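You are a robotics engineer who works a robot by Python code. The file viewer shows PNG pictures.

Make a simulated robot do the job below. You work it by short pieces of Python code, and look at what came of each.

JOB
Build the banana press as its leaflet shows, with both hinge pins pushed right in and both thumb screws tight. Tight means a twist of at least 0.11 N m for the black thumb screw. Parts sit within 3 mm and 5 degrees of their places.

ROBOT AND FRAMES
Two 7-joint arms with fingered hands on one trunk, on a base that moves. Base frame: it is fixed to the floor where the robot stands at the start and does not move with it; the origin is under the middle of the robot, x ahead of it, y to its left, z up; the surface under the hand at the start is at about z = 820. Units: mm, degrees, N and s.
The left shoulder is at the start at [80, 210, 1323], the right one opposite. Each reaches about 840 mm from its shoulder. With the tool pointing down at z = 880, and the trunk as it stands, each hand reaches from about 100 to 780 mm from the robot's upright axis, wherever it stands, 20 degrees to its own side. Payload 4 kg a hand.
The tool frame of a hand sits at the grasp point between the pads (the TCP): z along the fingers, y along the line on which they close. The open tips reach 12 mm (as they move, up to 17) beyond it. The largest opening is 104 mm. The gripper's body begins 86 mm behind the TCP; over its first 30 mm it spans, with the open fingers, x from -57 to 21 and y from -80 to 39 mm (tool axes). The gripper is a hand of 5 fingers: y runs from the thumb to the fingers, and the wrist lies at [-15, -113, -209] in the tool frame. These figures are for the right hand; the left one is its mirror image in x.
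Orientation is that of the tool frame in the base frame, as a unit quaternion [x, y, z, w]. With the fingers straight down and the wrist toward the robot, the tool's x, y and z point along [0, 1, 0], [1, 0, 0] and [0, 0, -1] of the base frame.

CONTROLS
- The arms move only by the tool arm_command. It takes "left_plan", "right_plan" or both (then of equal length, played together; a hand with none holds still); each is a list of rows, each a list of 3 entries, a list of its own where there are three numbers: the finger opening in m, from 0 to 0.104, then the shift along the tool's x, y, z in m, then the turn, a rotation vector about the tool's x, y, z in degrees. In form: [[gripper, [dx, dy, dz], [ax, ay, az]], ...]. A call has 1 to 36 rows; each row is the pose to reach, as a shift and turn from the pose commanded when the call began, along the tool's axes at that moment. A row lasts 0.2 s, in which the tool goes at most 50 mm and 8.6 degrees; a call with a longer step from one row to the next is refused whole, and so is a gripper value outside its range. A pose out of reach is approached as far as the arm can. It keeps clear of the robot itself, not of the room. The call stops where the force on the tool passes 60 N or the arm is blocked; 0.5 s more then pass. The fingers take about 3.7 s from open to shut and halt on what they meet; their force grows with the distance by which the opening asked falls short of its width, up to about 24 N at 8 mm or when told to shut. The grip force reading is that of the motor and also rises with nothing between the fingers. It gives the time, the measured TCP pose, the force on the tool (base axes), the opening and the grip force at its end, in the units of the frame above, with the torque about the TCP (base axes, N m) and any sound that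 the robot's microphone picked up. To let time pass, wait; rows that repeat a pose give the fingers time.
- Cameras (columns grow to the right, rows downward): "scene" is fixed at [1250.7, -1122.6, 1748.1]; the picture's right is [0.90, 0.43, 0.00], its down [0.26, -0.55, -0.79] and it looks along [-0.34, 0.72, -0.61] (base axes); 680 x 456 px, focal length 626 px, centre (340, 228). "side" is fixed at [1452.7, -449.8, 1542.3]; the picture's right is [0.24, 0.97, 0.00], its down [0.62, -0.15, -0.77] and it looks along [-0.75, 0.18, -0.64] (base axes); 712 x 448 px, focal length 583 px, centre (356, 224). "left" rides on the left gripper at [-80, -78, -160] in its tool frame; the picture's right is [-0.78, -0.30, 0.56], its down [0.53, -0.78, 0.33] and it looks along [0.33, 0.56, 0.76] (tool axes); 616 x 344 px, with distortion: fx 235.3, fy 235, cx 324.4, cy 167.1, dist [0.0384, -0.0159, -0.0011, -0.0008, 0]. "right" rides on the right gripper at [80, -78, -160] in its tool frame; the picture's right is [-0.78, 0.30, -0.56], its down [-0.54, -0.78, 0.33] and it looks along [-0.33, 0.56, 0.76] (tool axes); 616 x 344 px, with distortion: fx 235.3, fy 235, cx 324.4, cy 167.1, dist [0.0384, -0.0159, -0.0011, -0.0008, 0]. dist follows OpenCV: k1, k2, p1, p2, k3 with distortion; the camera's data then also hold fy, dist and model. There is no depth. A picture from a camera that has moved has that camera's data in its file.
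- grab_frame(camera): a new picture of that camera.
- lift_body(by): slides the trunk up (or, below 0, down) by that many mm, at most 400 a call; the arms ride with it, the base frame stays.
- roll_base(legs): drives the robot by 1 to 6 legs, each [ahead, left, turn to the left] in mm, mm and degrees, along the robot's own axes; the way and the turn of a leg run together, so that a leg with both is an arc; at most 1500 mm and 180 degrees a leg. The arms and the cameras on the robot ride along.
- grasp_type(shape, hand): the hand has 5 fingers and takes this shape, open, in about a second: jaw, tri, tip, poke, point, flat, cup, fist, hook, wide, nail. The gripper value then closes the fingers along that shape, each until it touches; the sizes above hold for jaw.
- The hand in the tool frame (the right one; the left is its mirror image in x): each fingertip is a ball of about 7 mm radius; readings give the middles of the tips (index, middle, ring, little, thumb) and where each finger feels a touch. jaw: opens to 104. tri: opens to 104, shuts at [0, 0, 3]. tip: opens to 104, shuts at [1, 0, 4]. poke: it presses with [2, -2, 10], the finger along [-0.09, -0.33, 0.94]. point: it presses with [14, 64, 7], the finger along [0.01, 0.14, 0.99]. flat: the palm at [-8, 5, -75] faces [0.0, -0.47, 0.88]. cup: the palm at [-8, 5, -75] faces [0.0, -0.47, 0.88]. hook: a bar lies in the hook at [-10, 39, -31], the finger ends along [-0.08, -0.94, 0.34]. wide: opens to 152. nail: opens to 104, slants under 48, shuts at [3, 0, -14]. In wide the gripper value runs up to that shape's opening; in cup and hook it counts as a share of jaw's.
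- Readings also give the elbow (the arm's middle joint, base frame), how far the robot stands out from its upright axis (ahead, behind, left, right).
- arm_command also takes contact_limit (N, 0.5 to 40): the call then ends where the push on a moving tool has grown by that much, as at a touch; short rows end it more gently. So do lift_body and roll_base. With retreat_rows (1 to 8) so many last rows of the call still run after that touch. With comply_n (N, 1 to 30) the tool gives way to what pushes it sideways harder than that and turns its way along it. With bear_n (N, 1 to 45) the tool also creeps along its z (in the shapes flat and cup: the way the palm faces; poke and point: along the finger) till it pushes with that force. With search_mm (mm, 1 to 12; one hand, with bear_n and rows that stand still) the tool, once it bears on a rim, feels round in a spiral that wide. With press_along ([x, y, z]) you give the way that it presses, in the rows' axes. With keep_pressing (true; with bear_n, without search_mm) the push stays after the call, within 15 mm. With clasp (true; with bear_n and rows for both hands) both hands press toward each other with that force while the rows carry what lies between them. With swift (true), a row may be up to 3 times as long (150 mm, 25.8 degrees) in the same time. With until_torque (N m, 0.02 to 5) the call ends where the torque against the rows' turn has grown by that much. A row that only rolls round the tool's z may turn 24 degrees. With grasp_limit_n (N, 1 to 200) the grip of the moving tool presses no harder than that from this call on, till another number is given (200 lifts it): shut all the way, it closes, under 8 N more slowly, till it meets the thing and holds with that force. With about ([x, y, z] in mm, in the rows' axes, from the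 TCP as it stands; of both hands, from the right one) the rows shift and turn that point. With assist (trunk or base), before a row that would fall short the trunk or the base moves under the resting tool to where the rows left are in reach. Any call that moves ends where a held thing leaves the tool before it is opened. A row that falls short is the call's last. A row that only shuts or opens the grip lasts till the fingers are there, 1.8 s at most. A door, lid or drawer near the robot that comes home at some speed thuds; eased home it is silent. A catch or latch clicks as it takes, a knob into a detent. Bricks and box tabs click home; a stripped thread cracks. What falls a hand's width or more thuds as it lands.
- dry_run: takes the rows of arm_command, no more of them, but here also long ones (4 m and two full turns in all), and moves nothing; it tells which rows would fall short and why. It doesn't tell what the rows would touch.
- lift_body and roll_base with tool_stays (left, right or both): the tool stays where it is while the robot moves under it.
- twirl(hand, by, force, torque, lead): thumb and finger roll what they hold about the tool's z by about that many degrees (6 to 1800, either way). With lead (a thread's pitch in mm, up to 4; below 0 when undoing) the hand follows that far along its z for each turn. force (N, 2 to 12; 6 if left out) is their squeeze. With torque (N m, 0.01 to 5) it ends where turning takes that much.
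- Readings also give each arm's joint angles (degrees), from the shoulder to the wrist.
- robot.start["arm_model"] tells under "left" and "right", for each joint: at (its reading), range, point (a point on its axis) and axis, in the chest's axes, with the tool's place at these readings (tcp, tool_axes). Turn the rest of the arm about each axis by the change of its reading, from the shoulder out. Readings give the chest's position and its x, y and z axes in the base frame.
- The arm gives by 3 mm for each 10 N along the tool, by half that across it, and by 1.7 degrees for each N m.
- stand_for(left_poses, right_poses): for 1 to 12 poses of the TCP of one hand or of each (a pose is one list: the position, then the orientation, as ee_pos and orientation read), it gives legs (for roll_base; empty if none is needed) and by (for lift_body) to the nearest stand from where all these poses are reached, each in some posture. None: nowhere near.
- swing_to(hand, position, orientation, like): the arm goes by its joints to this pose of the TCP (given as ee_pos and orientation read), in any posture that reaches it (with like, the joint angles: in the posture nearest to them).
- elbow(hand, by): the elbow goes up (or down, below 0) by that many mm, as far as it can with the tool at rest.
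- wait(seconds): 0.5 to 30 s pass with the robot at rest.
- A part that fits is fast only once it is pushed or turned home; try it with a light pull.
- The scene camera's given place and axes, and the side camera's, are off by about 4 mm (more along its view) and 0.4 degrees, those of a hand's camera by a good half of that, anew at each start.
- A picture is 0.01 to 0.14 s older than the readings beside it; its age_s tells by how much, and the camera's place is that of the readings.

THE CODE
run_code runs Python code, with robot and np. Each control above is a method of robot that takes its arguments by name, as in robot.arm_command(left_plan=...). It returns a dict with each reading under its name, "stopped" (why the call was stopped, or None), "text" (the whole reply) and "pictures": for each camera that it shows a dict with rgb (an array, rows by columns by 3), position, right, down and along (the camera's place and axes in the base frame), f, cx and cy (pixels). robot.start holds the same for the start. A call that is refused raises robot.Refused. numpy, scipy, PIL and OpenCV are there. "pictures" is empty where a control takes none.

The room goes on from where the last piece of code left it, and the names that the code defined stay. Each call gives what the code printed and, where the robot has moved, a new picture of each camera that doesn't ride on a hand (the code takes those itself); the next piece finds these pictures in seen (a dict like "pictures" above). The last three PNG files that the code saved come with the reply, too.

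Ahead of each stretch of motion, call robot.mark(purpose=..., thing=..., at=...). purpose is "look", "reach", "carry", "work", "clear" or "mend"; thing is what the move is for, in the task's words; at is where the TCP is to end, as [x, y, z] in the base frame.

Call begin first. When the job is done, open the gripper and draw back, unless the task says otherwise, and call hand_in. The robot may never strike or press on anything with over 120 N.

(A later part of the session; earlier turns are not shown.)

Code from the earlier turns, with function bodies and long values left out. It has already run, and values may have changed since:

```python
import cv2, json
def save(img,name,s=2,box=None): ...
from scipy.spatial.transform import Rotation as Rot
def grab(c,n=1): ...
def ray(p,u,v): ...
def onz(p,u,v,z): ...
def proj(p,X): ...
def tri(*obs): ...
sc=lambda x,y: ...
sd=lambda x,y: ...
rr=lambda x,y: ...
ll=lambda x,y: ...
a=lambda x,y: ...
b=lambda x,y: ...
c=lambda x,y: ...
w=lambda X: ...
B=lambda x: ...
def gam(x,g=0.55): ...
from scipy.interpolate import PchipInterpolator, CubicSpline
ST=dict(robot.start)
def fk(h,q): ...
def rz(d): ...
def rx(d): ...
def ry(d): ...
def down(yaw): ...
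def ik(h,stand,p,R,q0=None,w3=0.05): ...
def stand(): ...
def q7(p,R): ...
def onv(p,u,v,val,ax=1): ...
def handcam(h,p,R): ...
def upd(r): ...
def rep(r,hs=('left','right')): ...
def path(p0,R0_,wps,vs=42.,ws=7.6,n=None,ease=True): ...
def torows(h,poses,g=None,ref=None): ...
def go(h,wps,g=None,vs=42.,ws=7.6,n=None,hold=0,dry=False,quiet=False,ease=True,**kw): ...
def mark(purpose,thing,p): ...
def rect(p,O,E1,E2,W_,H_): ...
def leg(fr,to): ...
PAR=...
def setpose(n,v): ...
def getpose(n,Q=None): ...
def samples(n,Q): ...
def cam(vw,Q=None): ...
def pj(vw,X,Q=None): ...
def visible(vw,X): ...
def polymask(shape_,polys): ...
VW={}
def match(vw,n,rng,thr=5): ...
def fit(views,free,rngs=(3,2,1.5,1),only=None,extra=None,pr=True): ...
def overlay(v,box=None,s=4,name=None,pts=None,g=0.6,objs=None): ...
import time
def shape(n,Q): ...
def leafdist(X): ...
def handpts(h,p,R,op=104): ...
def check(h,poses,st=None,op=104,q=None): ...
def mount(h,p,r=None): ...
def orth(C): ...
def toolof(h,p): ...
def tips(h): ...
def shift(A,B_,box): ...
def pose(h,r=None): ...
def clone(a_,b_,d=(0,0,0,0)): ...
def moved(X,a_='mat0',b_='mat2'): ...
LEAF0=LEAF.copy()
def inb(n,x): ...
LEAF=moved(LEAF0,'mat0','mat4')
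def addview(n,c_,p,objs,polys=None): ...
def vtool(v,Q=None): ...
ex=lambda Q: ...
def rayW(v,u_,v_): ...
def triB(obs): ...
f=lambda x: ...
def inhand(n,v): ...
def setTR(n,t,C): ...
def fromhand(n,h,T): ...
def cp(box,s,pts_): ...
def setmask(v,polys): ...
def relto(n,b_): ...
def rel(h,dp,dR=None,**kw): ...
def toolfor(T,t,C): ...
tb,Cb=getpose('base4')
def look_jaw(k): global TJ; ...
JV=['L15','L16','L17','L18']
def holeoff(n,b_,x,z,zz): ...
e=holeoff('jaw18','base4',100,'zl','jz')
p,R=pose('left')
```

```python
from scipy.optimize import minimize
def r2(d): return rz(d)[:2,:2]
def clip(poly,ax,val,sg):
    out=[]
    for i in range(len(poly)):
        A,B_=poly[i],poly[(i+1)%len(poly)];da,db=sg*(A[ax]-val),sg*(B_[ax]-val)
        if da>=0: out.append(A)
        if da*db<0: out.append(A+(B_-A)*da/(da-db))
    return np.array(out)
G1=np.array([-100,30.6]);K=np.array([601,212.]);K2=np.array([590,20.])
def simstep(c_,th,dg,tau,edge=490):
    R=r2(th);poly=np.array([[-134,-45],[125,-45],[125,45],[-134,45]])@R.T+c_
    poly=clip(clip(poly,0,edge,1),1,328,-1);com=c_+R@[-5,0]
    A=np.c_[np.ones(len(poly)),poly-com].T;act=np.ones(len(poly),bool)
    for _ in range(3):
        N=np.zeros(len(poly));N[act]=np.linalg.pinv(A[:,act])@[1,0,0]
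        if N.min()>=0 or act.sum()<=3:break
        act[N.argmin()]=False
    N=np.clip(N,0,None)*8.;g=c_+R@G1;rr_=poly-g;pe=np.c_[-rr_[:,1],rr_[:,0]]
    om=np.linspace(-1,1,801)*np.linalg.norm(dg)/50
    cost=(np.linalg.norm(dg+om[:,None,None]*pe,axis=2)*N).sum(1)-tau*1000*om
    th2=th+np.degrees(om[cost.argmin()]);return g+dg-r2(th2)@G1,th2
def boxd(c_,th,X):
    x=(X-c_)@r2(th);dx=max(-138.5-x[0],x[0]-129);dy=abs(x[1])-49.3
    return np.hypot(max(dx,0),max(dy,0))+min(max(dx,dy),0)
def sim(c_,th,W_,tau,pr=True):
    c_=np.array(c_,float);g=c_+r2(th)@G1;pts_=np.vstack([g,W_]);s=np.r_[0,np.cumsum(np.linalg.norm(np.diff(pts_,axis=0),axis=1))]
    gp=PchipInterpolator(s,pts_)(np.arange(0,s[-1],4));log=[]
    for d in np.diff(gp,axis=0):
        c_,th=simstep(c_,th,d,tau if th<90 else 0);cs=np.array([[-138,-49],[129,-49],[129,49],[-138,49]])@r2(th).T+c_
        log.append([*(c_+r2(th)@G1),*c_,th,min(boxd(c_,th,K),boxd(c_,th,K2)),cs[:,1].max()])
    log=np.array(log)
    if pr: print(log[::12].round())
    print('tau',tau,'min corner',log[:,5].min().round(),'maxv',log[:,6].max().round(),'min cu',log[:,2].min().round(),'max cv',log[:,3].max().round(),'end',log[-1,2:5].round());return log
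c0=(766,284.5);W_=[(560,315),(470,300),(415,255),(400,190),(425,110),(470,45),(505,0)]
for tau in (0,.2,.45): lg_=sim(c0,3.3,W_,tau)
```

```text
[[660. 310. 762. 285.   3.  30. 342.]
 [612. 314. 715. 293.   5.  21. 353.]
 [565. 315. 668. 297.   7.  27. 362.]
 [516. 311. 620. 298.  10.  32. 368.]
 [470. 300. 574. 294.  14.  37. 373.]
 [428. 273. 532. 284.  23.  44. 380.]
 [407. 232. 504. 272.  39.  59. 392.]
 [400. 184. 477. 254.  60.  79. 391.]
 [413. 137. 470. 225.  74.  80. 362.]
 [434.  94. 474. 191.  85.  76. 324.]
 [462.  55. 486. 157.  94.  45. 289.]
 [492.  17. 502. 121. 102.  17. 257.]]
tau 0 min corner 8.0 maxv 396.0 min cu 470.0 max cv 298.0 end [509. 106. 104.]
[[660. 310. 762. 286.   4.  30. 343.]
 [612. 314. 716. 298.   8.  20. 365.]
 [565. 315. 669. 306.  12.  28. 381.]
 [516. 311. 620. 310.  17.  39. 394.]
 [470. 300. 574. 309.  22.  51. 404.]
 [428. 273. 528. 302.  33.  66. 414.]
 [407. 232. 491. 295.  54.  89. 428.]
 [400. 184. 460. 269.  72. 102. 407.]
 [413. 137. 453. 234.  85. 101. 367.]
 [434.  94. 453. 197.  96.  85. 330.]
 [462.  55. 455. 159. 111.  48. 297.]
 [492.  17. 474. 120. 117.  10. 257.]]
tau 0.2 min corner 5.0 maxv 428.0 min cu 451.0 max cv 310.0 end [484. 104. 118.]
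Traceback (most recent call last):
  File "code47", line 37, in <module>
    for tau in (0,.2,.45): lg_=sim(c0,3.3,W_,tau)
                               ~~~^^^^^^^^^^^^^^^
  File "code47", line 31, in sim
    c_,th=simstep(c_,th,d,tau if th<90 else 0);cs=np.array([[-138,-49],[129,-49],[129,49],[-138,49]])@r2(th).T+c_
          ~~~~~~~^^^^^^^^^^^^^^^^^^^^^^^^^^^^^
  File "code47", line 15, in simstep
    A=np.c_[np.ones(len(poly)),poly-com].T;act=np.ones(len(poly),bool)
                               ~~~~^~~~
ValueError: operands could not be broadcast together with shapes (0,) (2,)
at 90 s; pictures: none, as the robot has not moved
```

```python
def steer(c_,th,prof,tau=0,step=4,pr=True,edge=490):
    c_=np.array(c_,float);log=[];L_=prof[-1];n=int(L_/step);f=PchipInterpolator(np.linspace(0,1,len(prof)-1),prof[:-1])
    for i in range(n):
        a_=np.radians(f((i+.5)/n));c_,th=simstep(c_,th,-L_/n*np.array([np.cos(a_),np.sin(a_)]),tau,edge)
        cs=np.array([[-138,-49],[129,-49],[129,49],[-138,49]])@r2(th).T+c_
        log.append([*(c_+r2(th)@G1),*c_,th,min(boxd(c_,th,K),boxd(c_,th,K2)+8),cs[:,1].max()])
        if c_[0]<450: break
    return np.array(log)
def plan_tow(c0,th0,x0,end=(531,90,90),edge=490):
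    def cost(x):
        l=steer(c0,th0,x,step=8,edge=edge)
        return np.sum(np.clip(18-l[:,5],0,None)**2)*.5+np.sum(np.clip(l[:,6]-358,0,None)**2)*.5+np.sum(np.clip(518-l[:,2],0,None)**2)*.5+(l[-1,2]-end[0])**2+.1*(l[-1,3]-end[1])**2+(l[-1,4]-end[2])**2+.01*np.sum(np.diff(x[:-1],2)**2)
    s=minimize(cost,x0,method='Powell',options=dict(maxfev=2500,xtol=.3,ftol=1e-3));return s
t0=time.time();s=plan_tow(c0,3.3,[0,5,25,65,95,105,105,440]);print(s.x.round(),s.fun,time.time()-t0)
TOW=steer(c0,3.3,s.x);print(TOW[::6].round(),TOW[-1].round())
```

```text
[  3.   1.  23.  54.  85. 119. 118. 464.] 1029.5775497135592 14.111391544342041
[[660. 309. 762. 285.   4.  30. 342.]
 [636. 308. 739. 287.   5.  14. 347.]
 [612. 308. 715. 288.   7.  14. 352.]
 [588. 307. 691. 290.   8.  16. 356.]
 [564. 306. 667. 291.   9.  19. 360.]
 [540. 302. 644. 291.  11.  20. 363.]
 [517. 295. 621. 288.  13.  20. 364.]
 [495. 285. 599. 282.  16.  19. 365.]
 [475. 271. 579. 275.  19.  18. 364.]
 [458. 254. 562. 266.  24.  16. 363.]
 [444. 234. 546. 256.  29.  16. 362.]
 [434. 212. 533. 245.  35.  16. 359.]
 [427. 189. 522. 232.  41.  18. 354.]
 [424. 165. 514. 219.  48.  20. 348.]
 [427. 141. 510. 205.  55.  21. 338.]
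 [435. 118. 511. 190.  61.  18. 327.]
 [447.  97. 515. 176.  66.  14. 314.]
 [459.  76. 520. 161.  71.  11. 299.]
 [470.  55. 524. 145.  76.  10. 281.]
 [482.  33. 528. 127.  81.  10. 262.]] [482.  33. 528. 127.  81.  10. 262.]
at 90 s; pictures: none, as the robot has not moved
```

```python
def bearing(v,x,y):
    o,d=rayW(v,x,y);return o[:2].round(),np.degrees(np.arctan2(d[1],d[0])).round(1),[(o[:2]+d[:2]*(vv-o[1])/d[1]).round().tolist() for vv in(370,380,390,400,410)]
for v,x,y in[('L16',200,421),('L16',150,525),('L9',650,704),('L9',700,815),('L4',130,465),('L4',90,530),('L0',700,40),('L0',680,80)]: print(v,bearing(v,f(x),f(y)))
for v,x,y in[('SC',891,200),('SC',923,200),('SD',1478,330),('SD',1507,330)]: print(v,bearing(v,x/2.4-.5,y/2.4-.5))
```

```text
L16 (array([464., 140.]), np.float64(52.1), [[643.0, 370.0], [651.0, 380.0], [659.0, 390.0], [666.0, 400.0], [674.0, 410.0]])
L16 (array([464., 140.]), np.float64(58.9), [[603.0, 370.0], [609.0, 380.0], [615.0, 390.0], [621.0, 400.0], [627.0, 410.0]])
L9 (array([584., 196.]), np.float64(69.1), [[650.0, 370.0], [654.0, 380.0], [658.0, 390.0], [662.0, 400.0], [666.0, 410.0]])
L9 (array([584., 196.]), np.float64(80.3), [[614.0, 370.0], [615.0, 380.0], [617.0, 390.0], [619.0, 400.0], [621.0, 410.0]])
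L4 (array([949., 187.]), np.float64(144.0), [[697.0, 370.0], [684.0, 380.0], [670.0, 390.0], [656.0, 400.0], [642.0, 410.0]])
L4 (array([949., 187.]), np.float64(148.2), [[654.0, 370.0], [637.0, 380.0], [621.0, 390.0], [605.0, 400.0], [589.0, 410.0]])
L0 (array([249., 196.]), np.float64(25.2), [[618.0, 370.0], [639.0, 380.0], [660.0, 390.0], [681.0, 400.0], [703.0, 410.0]])
L0 (array([249., 196.]), np.float64(28.6), [[568.0, 370.0], [586.0, 380.0], [605.0, 390.0], [623.0, 400.0], [641.0, 410.0]])
SC (array([1517., -722.]), np.float64(128.8), [[639.0, 370.0], [631.0, 380.0], [623.0, 390.0], [614.0, 400.0], [606.0, 410.0]])
SC (array([1517., -722.]), np.float64(127.5), [[679.0, 370.0], [671.0, 380.0], [663.0, 390.0], [656.0, 400.0], [648.0, 410.0]])
SD (array([1519.,  -17.]), np.float64(155.5), [[670.0, 370.0], [648.0, 380.0], [626.0, 390.0], [604.0, 400.0], [582.0, 410.0]])
SD (array([1519.,  -17.]), np.float64(154.4), [[711.0, 370.0], [690.0, 380.0], [669.0, 390.0], [648.0, 400.0], [627.0, 410.0]])
at 90 s; pictures: none, as the robot has not moved
```

```python
mark('clear','wooden jaw',pose('left')[0]+[0,0,60])
r=rel('left',Cb@[-1.0,0,0],g=68,quiet=True)
look_jaw(22);print(holeoff('jaw22','base4',100,'zl','jz'))
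pg=inb('base4',(-100,30.6,55));Rt=down(PAR['base4.a']);p,R=pose('left')
wp=[(p+[-3,0,55],R),((715,292,968),down(55)),(pg+[3,-3,45],down(10)),(pg+[0,0,22],Rt)]
q=check('left',path(p,R,wp),op=60)
mark('reach','press base',pg)
n=len(path(p,R,wp));r=go('left',wp,g=np.r_[[68]*4,[54]*(n-4)])
r=go('left',[(pg,Rt)],vs=10,contact_limit=4)
if not r['stopped']: r=go('left',[pose('left')],g=15)
addview('L23','left',grab('left',6),['base4','jaw22','plate8']);overlay('L23',None,2.6,'a.png');
```

```text
jaw22.u=866.24(0.13) jaw22.v=289.99(0.27) jaw22.z=873.38(0.35) jaw22.a=3.39(0.10) jaw22.b=0.04(0.18) jaw22.c=-0.13(0.52)
[('L22', 'base4', 215, 0.13), ('L22', 'jaw22', 102, 0.24), ('L22', 'plate8', 7, 0.25), ('SD22', 'base4', 255, 0.12), ('SD22', 'jaw22', 76, 0.13), ('SD22', 'plate8', 20, 0.25)]
(array([100.41,  -0.31,   8.94]), array([ 0.11,  0.04, -0.13]))
[ 0.42 -0.27  0.61]
[761. 284. 912.] [ 27.  55.  21.  35. -55. -87.  91.] 0.0 elb [ 448.  145. 1109.] leaf hand/arm 63.0 57.0 maxv 343.0 minz 902.0 1047.0
[759. 284. 945.] [ 27.  55.  19.  41. -53. -92.  87.] 0.0 elb [ 449.  145. 1110.] leaf hand/arm 79.0 65.0 maxv 343.0 minz 934.0 1048.0
[754. 285. 956.] [ 27.  52.  16.  49. -50. -92.  79.] 0.0 elb [ 436.  148. 1095.] leaf hand/arm 86.0 67.0 maxv 343.0 minz 945.0 1033.0
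[746. 286. 961.] [ 28.  47.  14.  57. -46. -91.  70.] 0.0 elb [ 421.  154. 1079.] leaf hand/arm 93.0 72.0 maxv 349.0 minz 950.0 1017.0
[737. 288. 965.] [ 29.  43.  12.  65. -42. -90.  61.] 0.0 elb [ 405.  160. 1064.] leaf hand/arm 99.0 82.0 maxv 355.0 minz 954.0 1002.0
[726. 290. 967.] [ 30.  39.  10.  72. -38. -89.  53.] 0.0 elb [ 389.  167. 1051.] leaf hand/arm 103.0 92.0 maxv 361.0 minz 956.0 989.0
[717. 292. 968.] [ 32.  36.   9.  78. -33. -88.  45.] 0.0 elb [ 375.  175. 1041.] leaf hand/arm 103.0 104.0 maxv 365.0 minz 957.0 979.0
[708. 293. 968.] [ 35.  33.   8.  82. -28. -86.  37.] 0.0 elb [ 361.  181. 1033.] leaf hand/arm 102.0 116.0 maxv 368.0 minz 957.0 971.0
[699. 296. 968.] [ 37.  30.   7.  87. -23. -84.  29.] 0.0 elb [ 348.  188. 1026.] leaf hand/arm 103.0 131.0 maxv 370.0 minz 957.0 964.0
[691. 298. 967.] [ 40.  27.   6.  90. -17. -83.  20.] 0.0 elb [ 337.  193. 1021.] leaf hand/arm 105.0 146.0 maxv 371.0 minz 956.0 959.0
[682. 300. 967.] [ 43.  26.   6.  93. -11. -82.  12.] 0.0 elb [ 327.  199. 1017.] leaf hand/arm 109.0 161.0 maxv 372.0 minz 956.0 955.0
[675. 303. 966.] [ 46.  24.   6.  94.  -5. -82.   3.] 0.0 elb [ 320.  204. 1014.] leaf hand/arm 115.0 175.0 maxv 372.0 minz 955.0 952.0
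[669. 305. 965.] [ 49.  24.   6.  95.   2. -82.  -7.] 0.0 elb [ 316.  209. 1013.] leaf hand/arm 122.0 188.0 maxv 371.0 minz 954.0 951.0
[666. 308. 956.] [ 51.  23.   6.  94.   7. -81. -14.] 0.0 elb [ 312.  212. 1012.] leaf hand/arm 124.0 195.0 maxv 370.0 minz 945.0 950.0
[664. 309. 941.] [ 53.  22.   5.  92.  10. -79. -18.] 0.0 elb [ 306.  213. 1010.] leaf hand/arm 122.0 197.0 maxv 371.0 minz 930.0 948.0
stopped: None t 94.2
left [663.2 309.  940.6] y [0.999 0.054 0.002] z [ 0.002 -0.001 -1.   ] 
  F [-0.   0.7 -0.4] T [-0.02  0.    0.01] open 53.9 gf 0.1 
  q [36.4, 24.0, 28.0, 92.4, 5.1, -80.1, -26.2] elb [ 319.5  178.1 1014. ]
  > left joints allow a turn about the tool's z of: [160.0, -180.0]
  stand [  28.1   63.1  -35.6 1295.6]
stopped: None t 95.6
left [664.3 309.4 920.1] y [0.998 0.055 0.003] z [ 0.003 -0.002 -1.   ] 
  F [ 0.3  0.4 -0.3] T [ 0.   -0.01  0.  ] open 53.9 gf 0.1 
  q [36.1, 22.2, 28.2, 90.0, 5.8, -76.1, -26.4] elb [ 312.4  177.3 1011.2]
  > left joints allow a turn about the tool's z of: [140.0, -180.0]
  stand [  28.1   63.1  -35.6 1295.6]
stopped: None t 96.9
left [664.7 309.9 919.9] y [0.998 0.056 0.003] z [ 0.003 -0.001 -1.   ] 
  F [0.7 0.1 0.9] T [-0.01 -0.01  0.06] open 26.1 gf 23.5 
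  q [36.1, 22.3, 28.2, 89.9, 5.8, -76.0, -26.4] elb [ 312.4  177.3 1011.2]
  > left_mean force: [0.19, -0.02, 0.1]
  > left_touch: [[-9.0, 16.0, 3.5], [8.8, 16.3, 4.3], -, -, [0.6, -17.4, 2.5]]
  > right_mean force: [-0.16, 0.1, -0.04]
  > left joints allow a turn about the tool's z of: [140.0, -180.0]
  stand [  28.1   63.1  -35.6 1295.5]
at 97 s; pictures: scene, side, b.png, a.png
```

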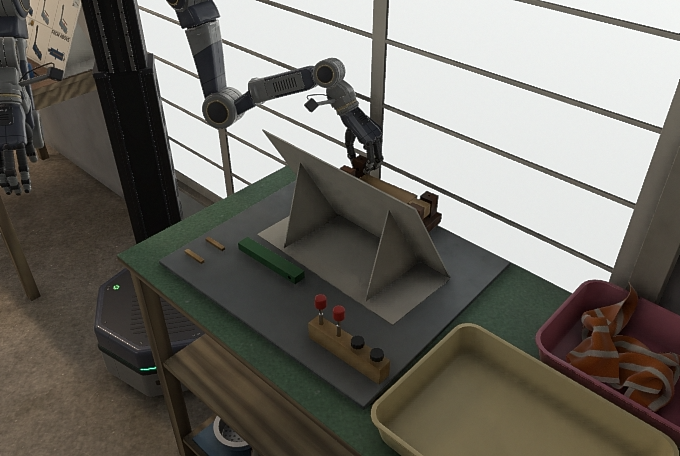

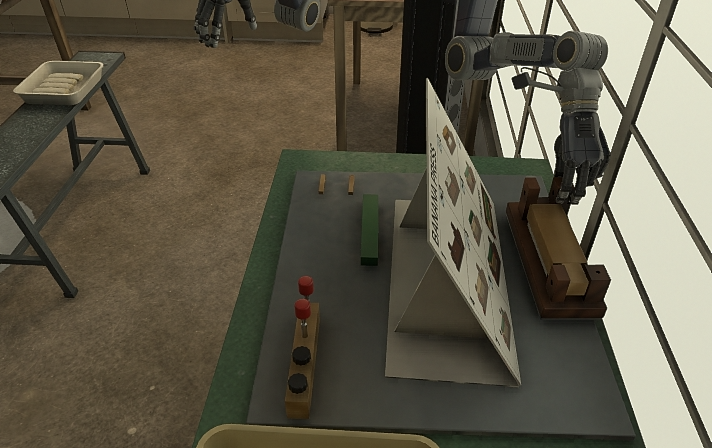

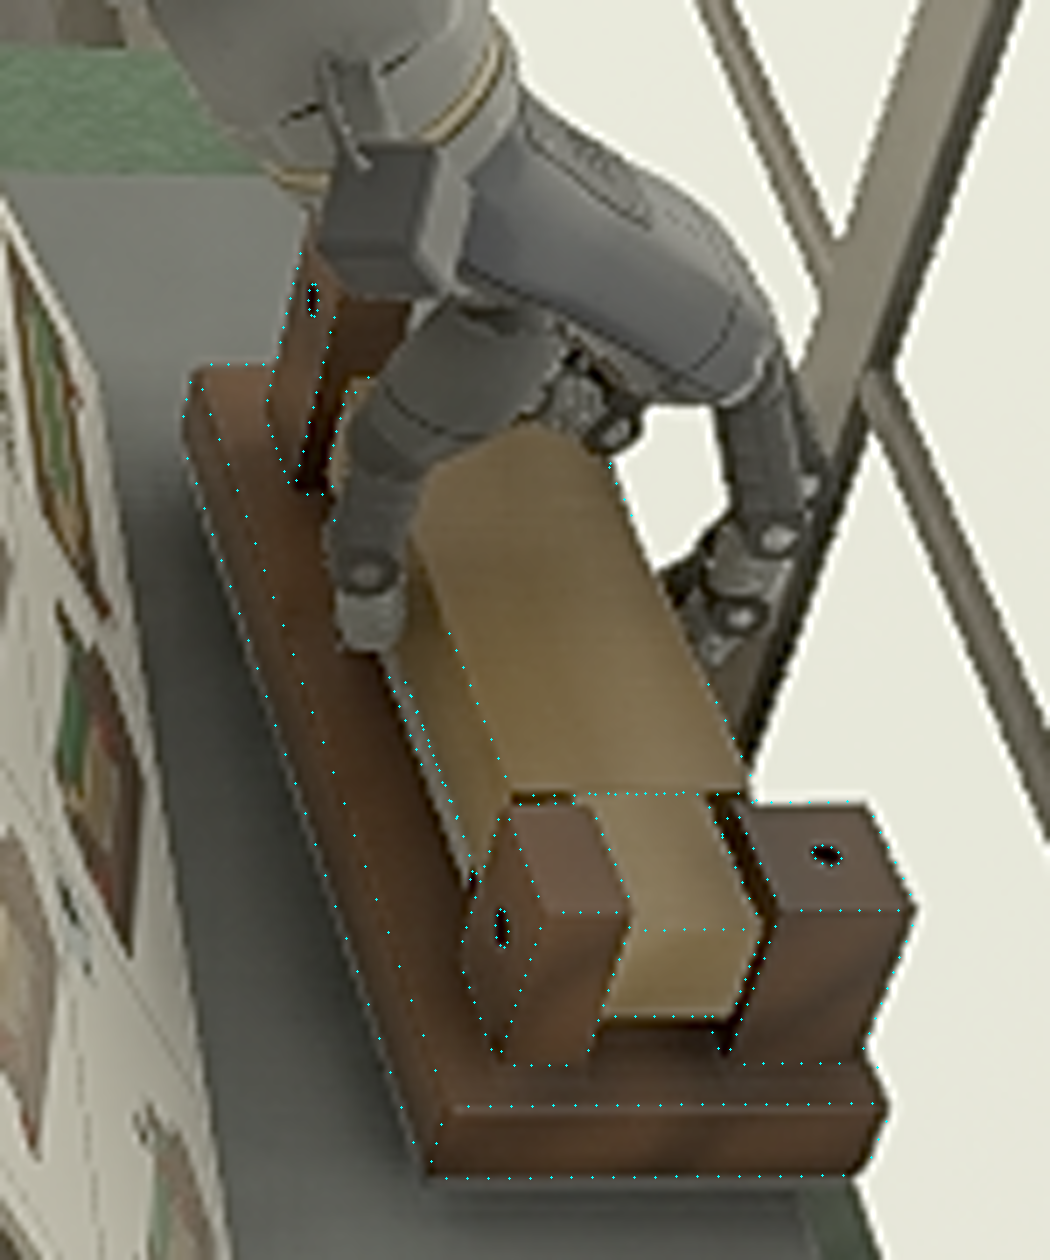

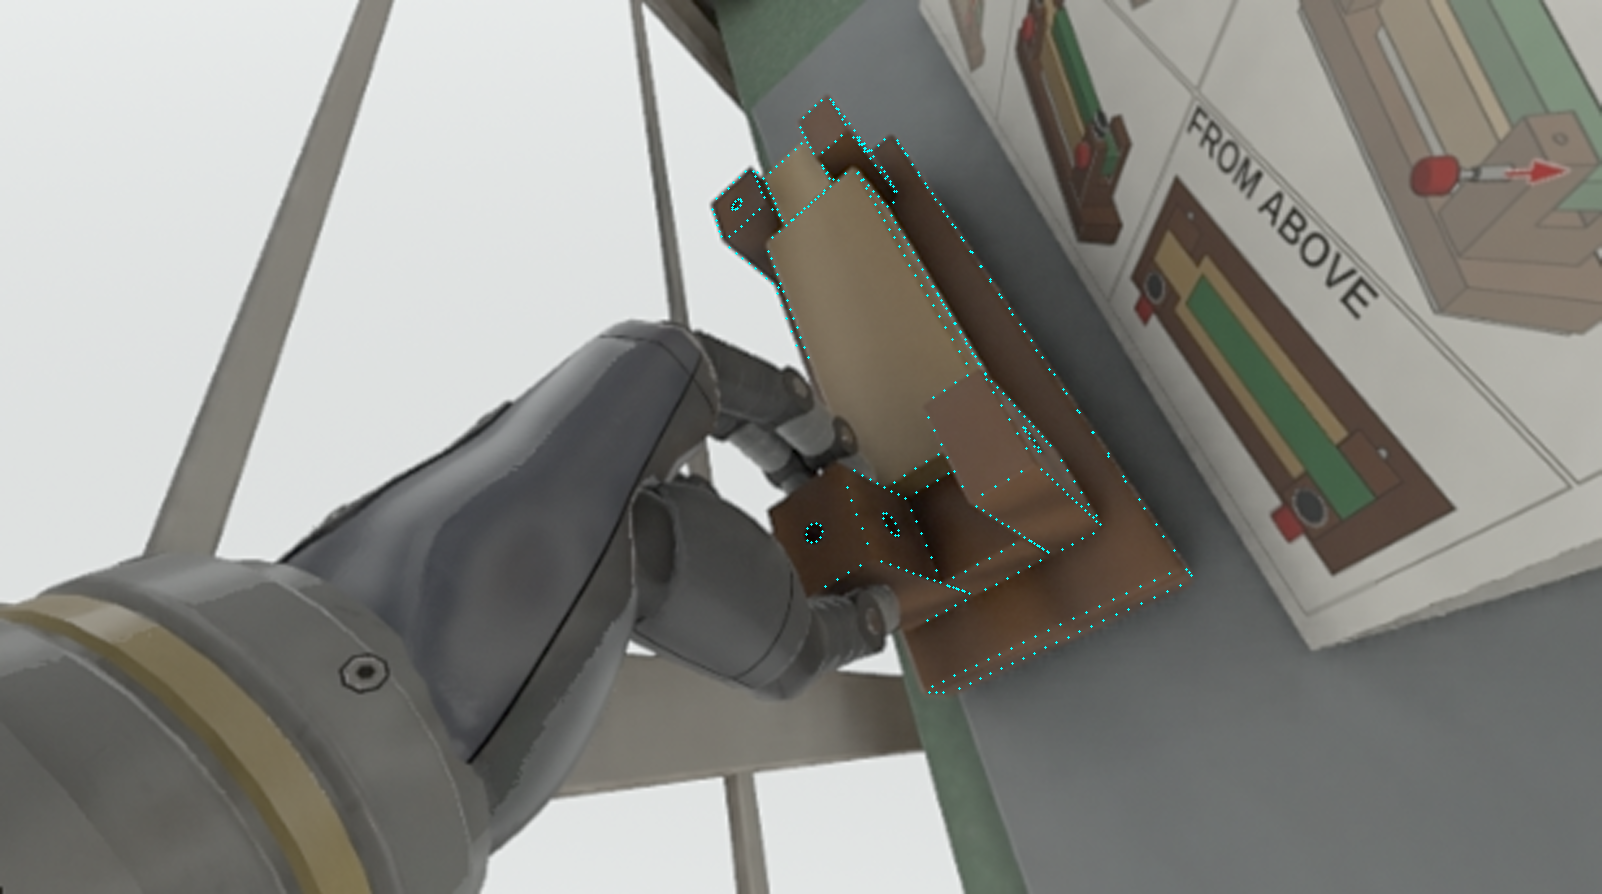

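```python
zt_=922.5
allp=[(np.array([l[0],l[1],zt_]),down(l[4])) for l in TOW[::6]]
print(robot.dry_run(left_plan=torows('left',allp))['text'].split('\n')[0]);check('left',allp[::2],op=34)
seg=[(np.array([l[0],l[1],zt_]),down(l[4])) for l in TOW[[2,8,15,22,29]]]
mark('carry','press base',(495,0,zt_))
TB=inhand('base4','L23');JB=relto('jaw22','base4');PB=relto('plate8','base4')
r=go('left',seg,vs=10)
def onbase(n,b_,T):
    t,R=getpose(b_);setTR(n,t+R@T[0],R@Rot.from_euler('ZYX',T[1],degrees=True).as_matrix())
JB=(np.array([100.4,-.3,8.4]),np.zeros(3));PB=(PB[0],np.array([180.4,0,0]))
def handmask(v,hs=('left',)):
    vw=VW[v];m=vw['mask'].astype(np.uint8);c_=cam(vw)
    for h in hs:
        p,R=pose(h);X,rad=handpts(h,p,R,ST[h+'_opening']);J=ik(h,stand(),p,R,ST[h+'_joint angles'],w3=0)[2]
        segs=[(X[i],X[j],max(rad[i],rad[j]) if i>4 else min(rad[i],rad[j])) for i,j in[(0,2),(1,1),(1,2),(2,3),(3,4),(4,5),(5,6),(5,7),(6,8),(7,9),(7,8),(8,10),(12,13),(13,14)]]+[(J[0],J[1],52),(J[1],J[2],45)]
        for A,B_,r_ in segs:
            uv=pj(vw,np.array([A,B_]));d=(B(A)-c_['position'])@c_['along'];cv2.line(m,tuple(map(int,uv[0])),tuple(map(int,uv[1])),1,int(2*r_*c_['f']/d)+2)
    vw['mask']=m>0
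def boardfit(k,k0,d=(0,0,0,0),rngs=(4,3,2,1.5,1)):
    clone(f'mat{k0}',f'mat{k}',d)
    Ts={n:relto(n+'4','mat4') for n in('green','rack')}
    for n in Ts: onbase(f'{n}{k}',f'mat{k}',Ts[n])
    ns=[n for n in(f'mat{k}',f'green{k}',f'rack{k}') if n in VW[f'SC{k}']['objs']]
    fit([f'SC{k}',f'SD{k}'],[n+':uva' for n in ns],rngs=rngs,only=ns)
def look_tow(k,k0,d=(0,0,0,0)):
    global LEAF,TB
    fromhand(f'base{k}','left',TB);b_=f'base{k}';PAR[b_+'.z']=PAR['base4.z'];PAR[b_+'.b']=PAR[b_+'.c']=0
    o=[b_,f'jaw{k}',f'plate{k}',f'mat{k}',f'green{k}',f'rack{k}']
    def sync(): onbase(f'jaw{k}',b_,JB);onbase(f'plate{k}',b_,PB)
    sync()
    addview(f'L{k}','left',grab('left',6),o);addview(f'SC{k}','scene',grab('scene',8),o);addview(f'SD{k}','side',grab('side',8),o,[[(190,420),(445,428),(445,448),(190,448)]]);handmask(f'SC{k}');handmask(f'SD{k}')
    boardfit(k,k0,d);LEAF=moved(LEAF0,'mat0',f'mat{k}')
    for rg in((5,4),(3,2),(1.5,1)):
        fit([f'L{k}',f'SC{k}',f'SD{k}'],[b_+':uva'],rngs=rg,only=[b_],pr=rg[0]<2);sync()
    print('board moved',(getpose(f'mat{k}')[0]-getpose('mat0')[0]).round(1),'leaf',LEAF[1:3].round().tolist())
    overlay(f'L{k}',None,2.6,'a.png');overlay(f'SD{k}',(190,110,660,448),3.2,'b.png')
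look_tow(24,4,(-7,1,0,.8))
```

```text
left hand would fall short: row 19, 20 (row 19: joint 1 at its end (1 is at the shoulder); short by 10.0 mm and 2.0 degrees; another posture of the arm reaches the last pose; with assist the robot looks for a place from which the rows are in reach)
[660. 309. 922.] [ 38.  21.  24.  91.   6. -76. -24.] 0.0 elb [ 307.  182. 1009.] leaf hand/arm 112.0 185.0 maxv 371.0 minz 912.0 947.0
[612. 308. 922.] [ 40.  12.  22. 102.   8. -78. -20.] 0.0 elb [260. 183. 998.] leaf hand/arm 117.0 209.0 maxv 370.0 minz 912.0 936.0
[564. 306. 922.] [ 43.   3.  20. 111.  10. -78. -17.] 0.0 elb [211. 179. 995.] leaf hand/arm 118.0 234.0 maxv 369.0 minz 912.0 933.0
[517. 295. 922.] [ 45.  -8.  17. 120.  10. -76. -12.] 0.0 elb [ 157.  171. 1001.] leaf hand/arm 122.0 259.0 maxv 360.0 minz 912.0 939.0
[475. 271. 922.] [ 46. -20.   9. 128.   2. -71.   1.] 0.0 elb [  97.  162. 1021.] leaf hand/arm 130.0 280.0 maxv 338.0 minz 912.0 959.0
[444. 234. 922.] [ 46. -30.  -5. 133. -17. -69.  24.] 0.0 elb [  51.  158. 1046.] leaf hand/arm 137.0 288.0 maxv 303.0 minz 912.0 984.0
[427. 189. 922.] [ 43. -31. -23. 131. -41. -79.  52.] 0.0 elb [  48.  174. 1047.] leaf hand/arm 136.0 279.0 maxv 259.0 minz 912.0 985.0
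[427. 141. 922.] [  38.  -18.  -38.  124.  -50. -102.   74.] 0.0 elb [ 108.  194. 1015.] leaf hand/arm 123.0 246.0 maxv 209.0 minz 912.0 953.0
[447.  97. 922.] [  89.  -26.  -84.  112.  -65. -102.   77.] 0.0 elb [ 122.   93. 1026.] leaf hand/arm 99.0 216.0 maxv 161.0 minz 912.0 964.0
[470.  55. 922.] [107. -44. -90. 100. -82. -94.  84.] 4.7 elb [ 131.   -4. 1080.] leaf hand/arm 93.0 204.0 maxv 113.0 minz 912.0 1018.0
stopped: None t 100.1
left [546.1 303.  920.2] y [0.983 0.182 0.002] z [ 0.001  0.003 -1.   ] 
  F [ 7.4  0.3 -7.8] T [ 0.01 -0.08 -0.01] open 25.8 gf 23.9 
  q [32.9, -1.7, 29.8, 114.3, 10.9, -76.9, -15.4] elb [187.1 177.7 993.5]
  > left_touch: [[-9.6, 19.3, 2.9], [8.9, 18.6, 3.9], -, -, [0.2, -15.1, 2.2]]
  > left joints allow a turn about the tool's z of: [70.0, -220.0]
  stand [  28.1   63.1  -35.6 1295. ]
mat24.u=778.61(0.53) mat24.v=73.55(0.14) mat24.a=3.72(0.05) green24.u=757.46(0.96) green24.v=-27.14(0.25) green24.a=3.60(0.18) rack24.u=990.69(0.32) rack24.v=-114.98(0.46) rack24.a=1.43(0.38)
[('SC24', 'mat24', 80, 0.14), ('SC24', 'green24', 80, 0.11), ('SC24', 'rack24', 33, 0.25), ('SD24', 'mat24', 92, 0.13), ('SD24', 'green24', 96, 0.27), ('SD24', 'rack24', 31, 0.44)]
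base24.u=651.48(0.11) base24.v=292.53(0.07) base24.a=11.38(0.04)
[('L24', 'base24', 310, 0.33), ('SC24', 'base24', 96, 0.13), ('SD24', 'base24', 310, 0.36)]
board moved [-27.7   5.3  -0. ] leaf [[580.0, 53.0, 1095.0], [581.0, 205.0, 833.0]]
at 100 s; pictures: scene, side, a.png, b.png
```

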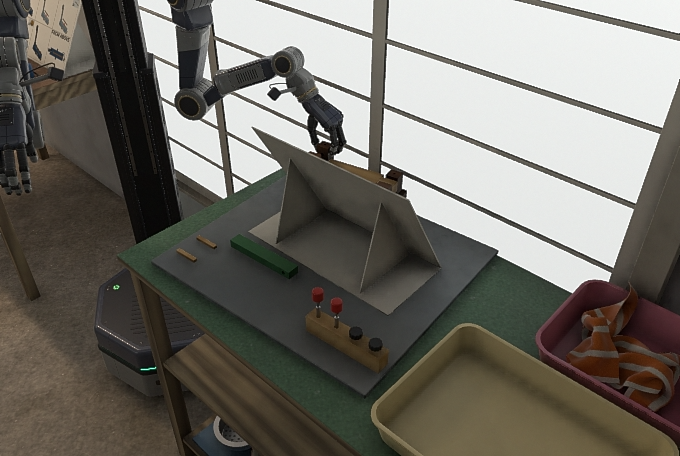

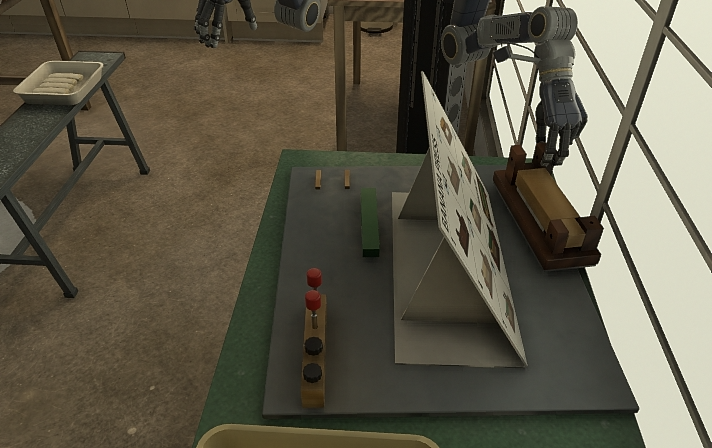

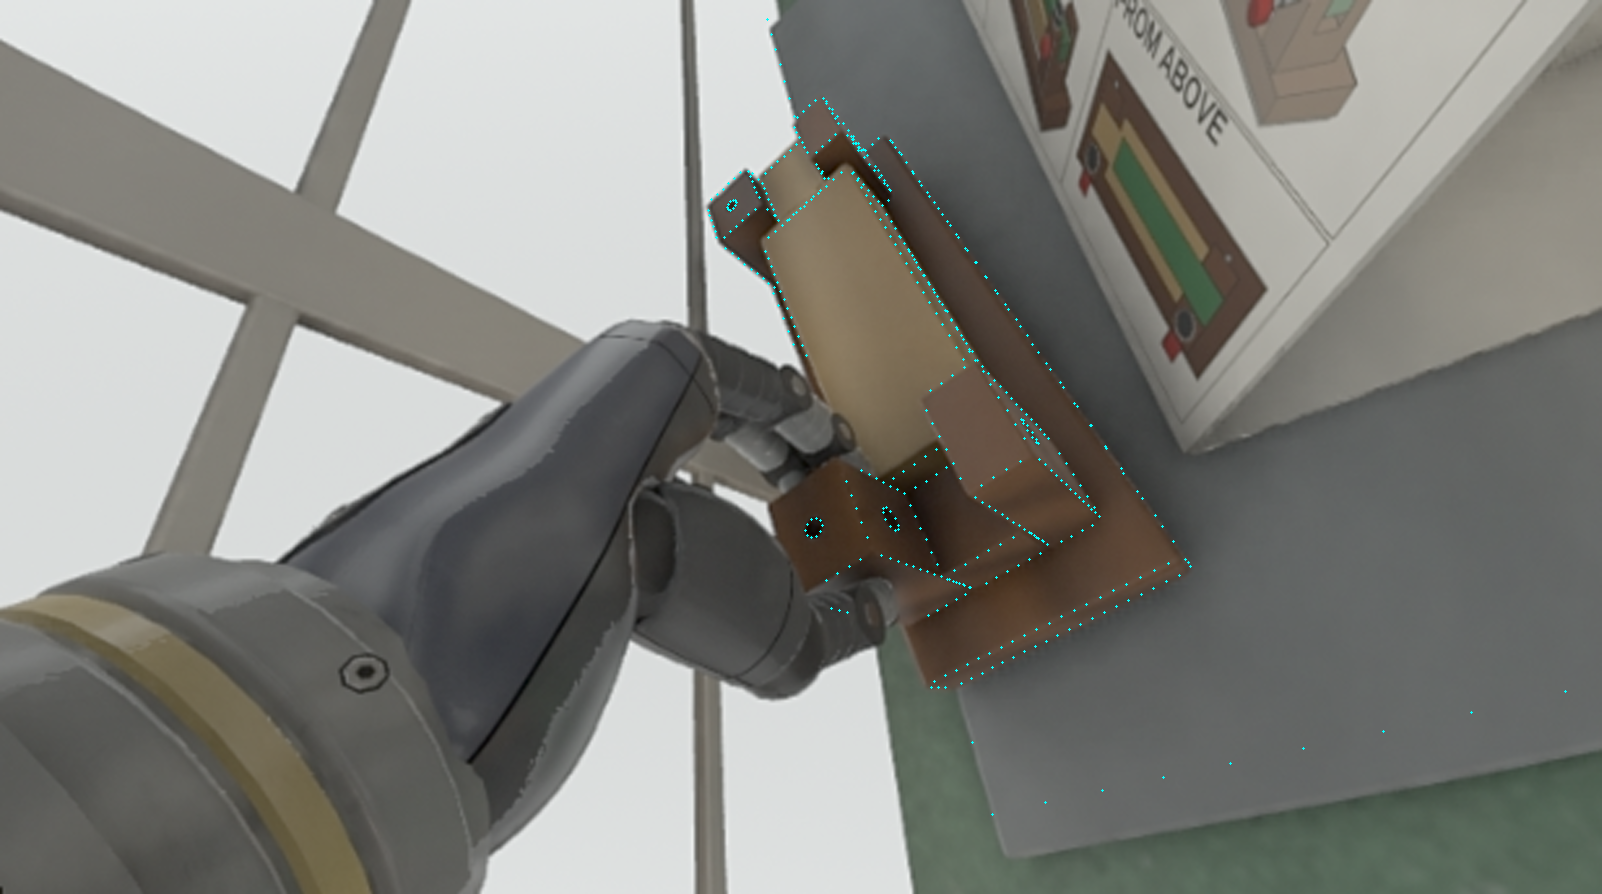

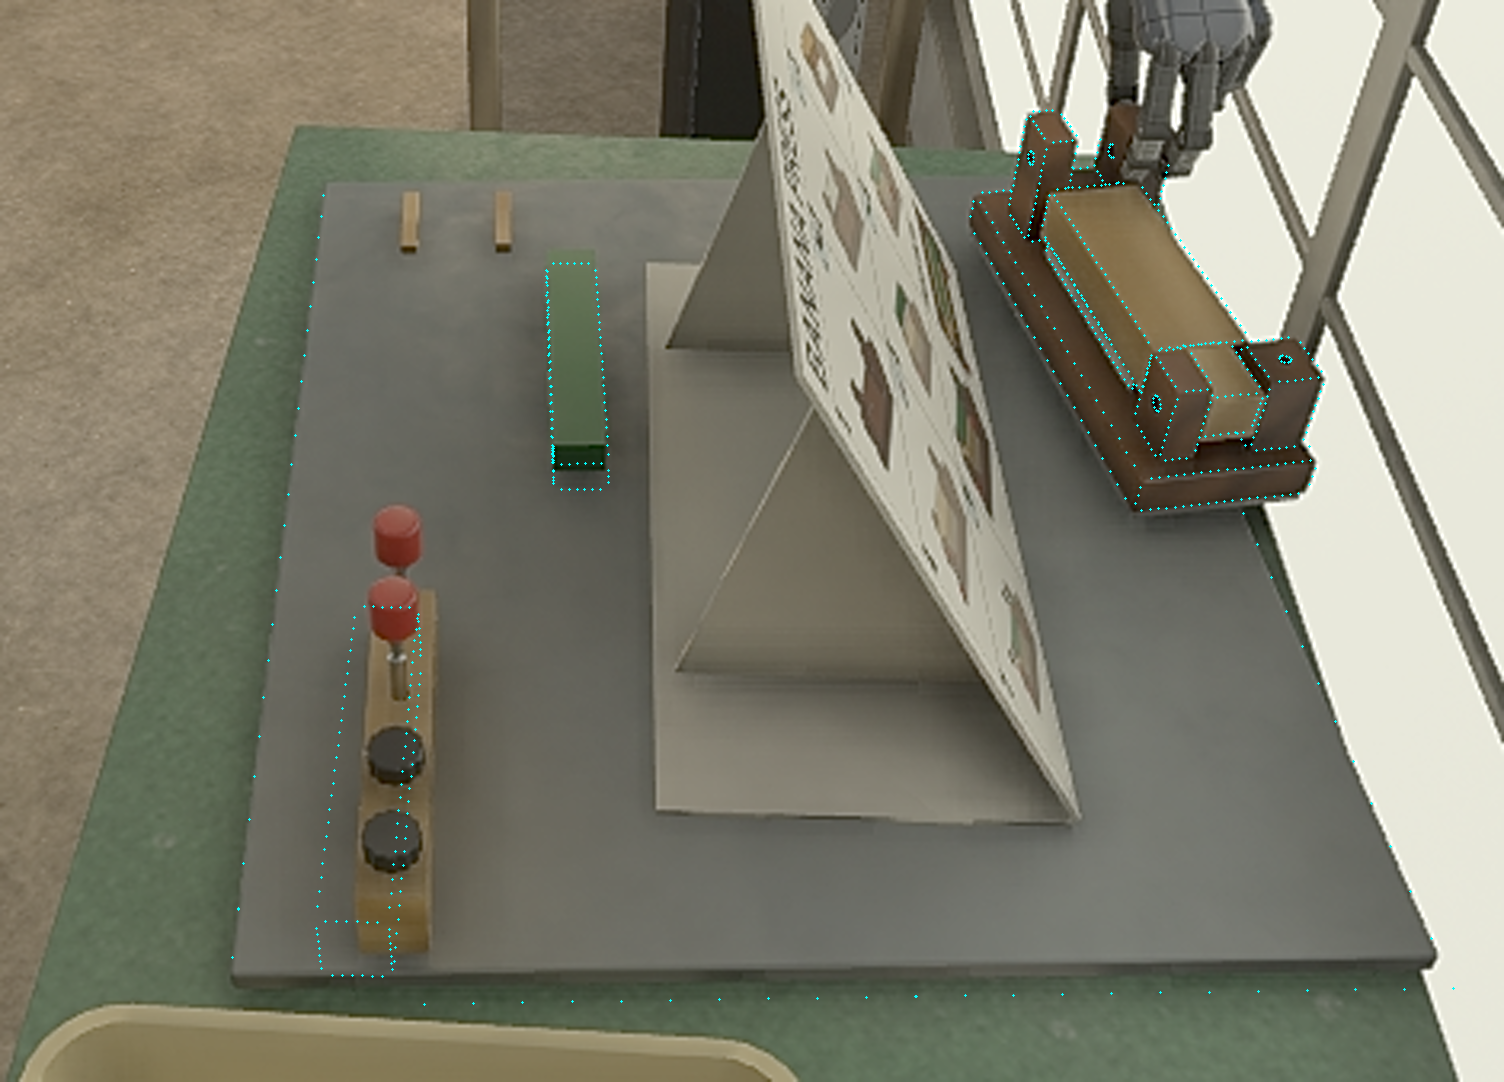

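```python
boardfit(24,4,(-25,3.5,0,3.1));LEAF=moved(LEAF0,'mat0','mat24');print(LEAF.round(),(getpose('mat24')[0]-getpose('mat0')[0]).round(1))
print([inb('mat24',(sx*300,sy*260,0)).round() for sx in(-1,1) for sy in(-1,1)])
T3=(-10,-125,-15,1295)
q=ST['left_joint angles']
for t in np.linspace(0,1,5): q=check('left',[pose('left')],st=tuple(np.array(stand())*(1-t)+np.array(T3)*t),op=34,q=q)
check('left',[(np.array([l[0]-35*min(1,i/4),l[1]-15,zt_]),down(l[4]+6*i/7)) for i,l in enumerate(TOW[35::11])]+[(np.array([465,-30,922]),down(96))],st=T3,op=34,q=q)
check('right',[(np.array([590,-175,842]),down(45))],st=T3,op=0)
```

```text
mat24.u=763.99(0.14) mat24.v=72.63(0.14) mat24.a=3.72(0.04) green24.u=742.55(0.31) green24.v=-28.25(0.25) green24.a=3.50(0.17) rack24.u=979.20(0.34) rack24.v=-104.04(0.13) rack24.a=3.76(0.13)
[('SC24', 'mat24', 100, 0.12), ('SC24', 'green24', 108, 0.12), ('SC24', 'rack24', 99, 0.13), ('SD24', 'mat24', 122, 0.16), ('SD24', 'green24', 106, 0.25), ('SD24', 'rack24', 89, 0.17)]
[[ 987.   57. 1096.]
 [ 565.   52. 1095.]
 [ 566.  204.  833.]
 [ 983.  207.  833.]] [-42.3   4.3  -0. ]
[array([ 481., -206.,  829.]), array([448., 313., 829.]), array([1080., -167.,  829.]), array([1046.,  352.,  829.])]
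[546. 303. 920.] [ 36.  -2.  26. 114.  10. -77. -15.] 0.0 elb [189. 178. 996.] leaf hand/arm 121.0 228.0 maxv 367.0 minz 909.0 934.0
[546. 303. 920.] [ 40.   5.  23. 108.  11. -78. -21.] 0.0 elb [206. 150. 995.] leaf hand/arm 121.0 223.0 maxv 367.0 minz 909.0 933.0
[546. 303. 920.] [ 42.  12.  19. 100.  12. -78. -25.] 0.0 elb [217. 131. 998.] leaf hand/arm 121.0 219.0 maxv 367.0 minz 909.0 936.0
[546. 303. 920.] [ 44.  19.  15.  92.  12. -78. -28.] 0.0 elb [ 223.  118. 1005.] leaf hand/arm 121.0 218.0 maxv 367.0 minz 909.0 943.0
[546. 303. 920.] [ 44.  26.  12.  82.  13. -76. -31.] 0.0 elb [ 224.  110. 1017.] leaf hand/arm 121.0 218.0 maxv 367.0 minz 909.0 955.0
[520. 282. 922.] [ 44.  20.  11.  91.  13. -78. -26.] 0.0 elb [ 198.   94. 1007.] leaf hand/arm 106.0 222.0 maxv 346.0 minz 912.0 945.0
[473. 261. 922.] [ 44.  10.  10. 103.  10. -78. -19.] 0.0 elb [152.  69. 996.] leaf hand/arm 109.0 241.0 maxv 327.0 minz 912.0 934.0
[433. 229. 922.] [ 42.  -1.   6. 114.   3. -76.  -4.] 0.0 elb [101.  43. 996.] leaf hand/arm 120.0 258.0 maxv 298.0 minz 912.0 934.0
[405. 190. 922.] [ 38. -10.  -2. 122. -12. -76.  18.] 0.0 elb [  55.   29. 1004.] leaf hand/arm 130.0 267.0 maxv 260.0 minz 912.0 942.0
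[389. 146. 922.] [ 31. -13. -12. 124. -29. -84.  43.] 0.0 elb [  36.   36. 1008.] leaf hand/arm 136.0 264.0 maxv 215.0 minz 912.0 946.0
[400. 103. 922.] [  22.   -6.  -19.  118.  -38. -100.   65.] 0.0 elb [ 74.  57. 998.] leaf hand/arm 112.0 236.0 maxv 168.0 minz 912.0 936.0
[422.  64. 922.] [  13.    6.  -20.  108.  -38. -114.   82.] 0.0 elb [133.  63. 995.] leaf hand/arm 95.0 202.0 maxv 123.0 minz 912.0 933.0
[443.  25. 922.] [ -36.   17.   31.   97.  -50. -115.   87.] 0.0 elb [ 160.   -6. 1004.] leaf hand/arm 96.0 190.0 maxv 78.0 minz 912.0 942.0
[465 -30 922] [ -44.   32.   43.   82.  -60. -115.   98.] 0.0 elb [ 186.  -77. 1034.] leaf hand/arm 116.0 201.0 maxv 23.0 minz 911.0 972.0
[ 590 -175  842] [-22.  50.  -7.  30.  32. -51. -45.] 0.0 elb [ 227. -324. 1086.] leaf hand/arm 234.0 305.0 maxv -132.0 minz 831.0 1019.0
at 100 s; pictures: none, as the robot has not moved
```

```python
def tow_plan(k,x0,end=(531,92,91)):
    c4=moved(getpose(f'base{k}')[0],f'mat{k}','mat4');da=PAR[f'mat{k}.a']-PAR['mat4.a']
    s=plan_tow(c4[:2],PAR[f'base{k}.a']-da,x0,end);l=steer(c4[:2],PAR[f'base{k}.a']-da,s.x);print(s.x.round(),round(s.fun))
    g=moved(np.c_[l[:,:2],np.full(len(l),zt_)],'mat4',f'mat{k}');return np.c_[g[:,:2],l[:,4]+da],l
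x=plan_tow
def plan_tow(c0,th0,x0,end=(531,90,90),edge=490):
    def cost(x):
        l=steer(c0,th0,x,step=8,edge=edge)
        return np.sum(np.clip(14-l[:,5],0,None)**2)*.5+np.sum(np.clip(l[:,6]-372,0,None)**2)*.5+np.sum(np.clip(510-l[:,2],0,None)**2)*.5+(l[-1,2]-end[0])**2+.1*(l[-1,3]-end[1])**2+(l[-1,4]-end[2])**2+.01*np.sum(np.diff(x[:-1],2)**2)
    return minimize(cost,x0,method='Powell',options=dict(maxfev=2500,xtol=.3,ftol=1e-3))
TW,l=tow_plan(24,[5,25,55,85,110,118,400]);print(np.c_[TW,l[:,2:]][::6].round(),np.c_[TW,l[:,2:]][-1].round())
T3=(100,-290,10,1365)
q=ST['left_joint angles']
for t in np.linspace(0,1,5): q=check('left',[pose('left')],st=tuple(np.array(stand())*(1-t)+np.array(T3)*t),op=34,q=q)
check('left',[(np.array([a_[0],a_[1],zt_]),down(a_[2])) for a_ in list(TW[::10])+[TW[-1]]],st=T3,op=34,q=q)
check('right',[(np.array([590,-175,842]),down(45))],st=T3,op=0)
```

```text
[ -6.  25.  63. 101. 112. 132. 440.] 12
[[543. 303.  11. 686. 296.   8.  21. 363.]
 [519. 302.  12. 663. 297.   9.  25. 366.]
 [495. 297.  14. 639. 297.  11.  27. 369.]
 [473. 289.  16. 616. 294.  13.  27. 371.]
 [451. 278.  19. 594. 289.  16.  27. 371.]
 [432. 263.  23. 575. 282.  20.  26. 371.]
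 [417. 245.  27. 557. 273.  24.  25. 371.]
 [404. 224.  33. 542. 263.  30.  24. 370.]
 [396. 201.  39. 530. 252.  36.  25. 367.]
 [393. 177.  46. 521. 239.  43.  25. 363.]
 [395. 153.  53. 515. 226.  50.  25. 356.]
 [400. 129.  59. 513. 211.  56.  23. 345.]
 [407. 106.  64. 512. 195.  61.  21. 332.]
 [415.  83.  69. 512. 178.  66.  19. 316.]
 [425.  61.  74. 513. 160.  71.  17. 298.]
 [435.  39.  79. 515. 143.  76.  16. 280.]
 [447.  18.  83. 519. 125.  80.  16. 260.]
 [461.  -2.  88. 525. 108.  85.  17. 241.]
 [477. -20.  92. 532.  92.  89.  18. 222.]] [477. -20.  92. 532.  92.  89.  18. 222.]
[546. 303. 920.] [ 36.  -2.  26. 114.  10. -77. -15.] 0.0 elb [189. 178. 996.] leaf hand/arm 121.0 228.0 maxv 367.0 minz 909.0 934.0
[546. 303. 920.] [ 39.   4.  22. 105.  14. -76. -26.] 0.0 elb [ 212.  127. 1012.] leaf hand/arm 121.0 220.0 maxv 367.0 minz 909.0 950.0
[546. 303. 920.] [ 41.  13.  17.  93.  17. -74. -36.] 0.0 elb [ 234.   90. 1033.] leaf hand/arm 121.0 213.0 maxv 367.0 minz 909.0 971.0
[546. 303. 920.] [ 41.  23.  12.  76.  20. -70. -43.] 0.0 elb [ 249.   67. 1065.] leaf hand/arm 121.0 209.0 maxv 367.0 minz 909.0 1003.0
[546. 303. 920.] [ 38.  37.   8.  52.  23. -63. -51.] 0.0 elb [ 256.   52. 1115.] leaf hand/arm 121.0 209.0 maxv 367.0 minz 909.0 1053.0
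[543. 303. 922.] [ 38.  37.   7.  53.  23. -63. -49.] 0.0 elb [ 254.   52. 1113.] leaf hand/arm 123.0 211.0 maxv 367.0 minz 912.0 1051.0
[503. 299. 922.] [ 41.  31.   7.  62.  24. -67. -49.] 0.0 elb [ 230.   35. 1097.] leaf hand/arm 125.0 233.0 maxv 364.0 minz 912.0 1035.0
[465. 286. 922.] [ 43.  23.   7.  72.  23. -69. -47.] 0.0 elb [ 205.   10. 1082.] leaf hand/arm 130.0 251.0 maxv 352.0 minz 912.0 1020.0
[432. 263. 922.] [ 44.  15.   7.  83.  22. -69. -41.] 0.0 elb [ 179.  -24. 1070.] leaf hand/arm 137.0 260.0 maxv 331.0 minz 912.0 1008.0
[408. 231. 922.] [ 43.   5.   5.  94.  17. -66. -30.] 0.0 elb [ 149.  -64. 1065.] leaf hand/arm 143.0 264.0 maxv 301.0 minz 912.0 1003.0
[395. 193. 922.] [ 41.  -4.   1. 102.   7. -62. -11.] 0.0 elb [ 117. -101. 1067.] leaf hand/arm 141.0 262.0 maxv 263.0 minz 912.0 1005.0
[395. 153. 922.] [ 37. -10.  -7. 108.  -9. -61.  13.] 0.0 elb [  92. -122. 1074.] leaf hand/arm 130.0 252.0 maxv 222.0 minz 912.0 1012.0
[405. 114. 922.] [ 32. -12. -15. 108. -25. -67.  38.] 0.0 elb [  79. -120. 1076.] leaf hand/arm 108.0 238.0 maxv 179.0 minz 912.0 1014.0
[418.  76. 922.] [ 25. -10. -21. 107. -34. -77.  58.] 0.0 elb [  82. -103. 1073.] leaf hand/arm 99.0 226.0 maxv 137.0 minz 912.0 1011.0
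[435.  39. 922.] [ 17.  -4. -25. 102. -38. -89.  74.] 0.0 elb [ 104.  -79. 1067.] leaf hand/arm 101.0 212.0 maxv 96.0 minz 912.0 1005.0
[456.   5. 922.] [   7.    4.  -26.   95.  -36. -100.   89.] 0.0 elb [ 144.  -60. 1065.] leaf hand/arm 101.0 199.0 maxv 57.0 minz 912.0 1003.0
[477. -20. 922.] [  -1.   11.  -24.   88.  -32. -107.   99.] 0.0 elb [ 183.  -55. 1068.] leaf hand/arm 100.0 190.0 maxv 32.0 minz 912.0 1006.0
[ 590 -175  842] [-10.  19. -22.  64.  11. -45.  -6.] 0.0 elb [ 294. -462. 1076.] leaf hand/arm 234.0 325.0 maxv -132.0 minz 831.0 1014.0
at 100 s; pictures: none, as the robot has not moved
```

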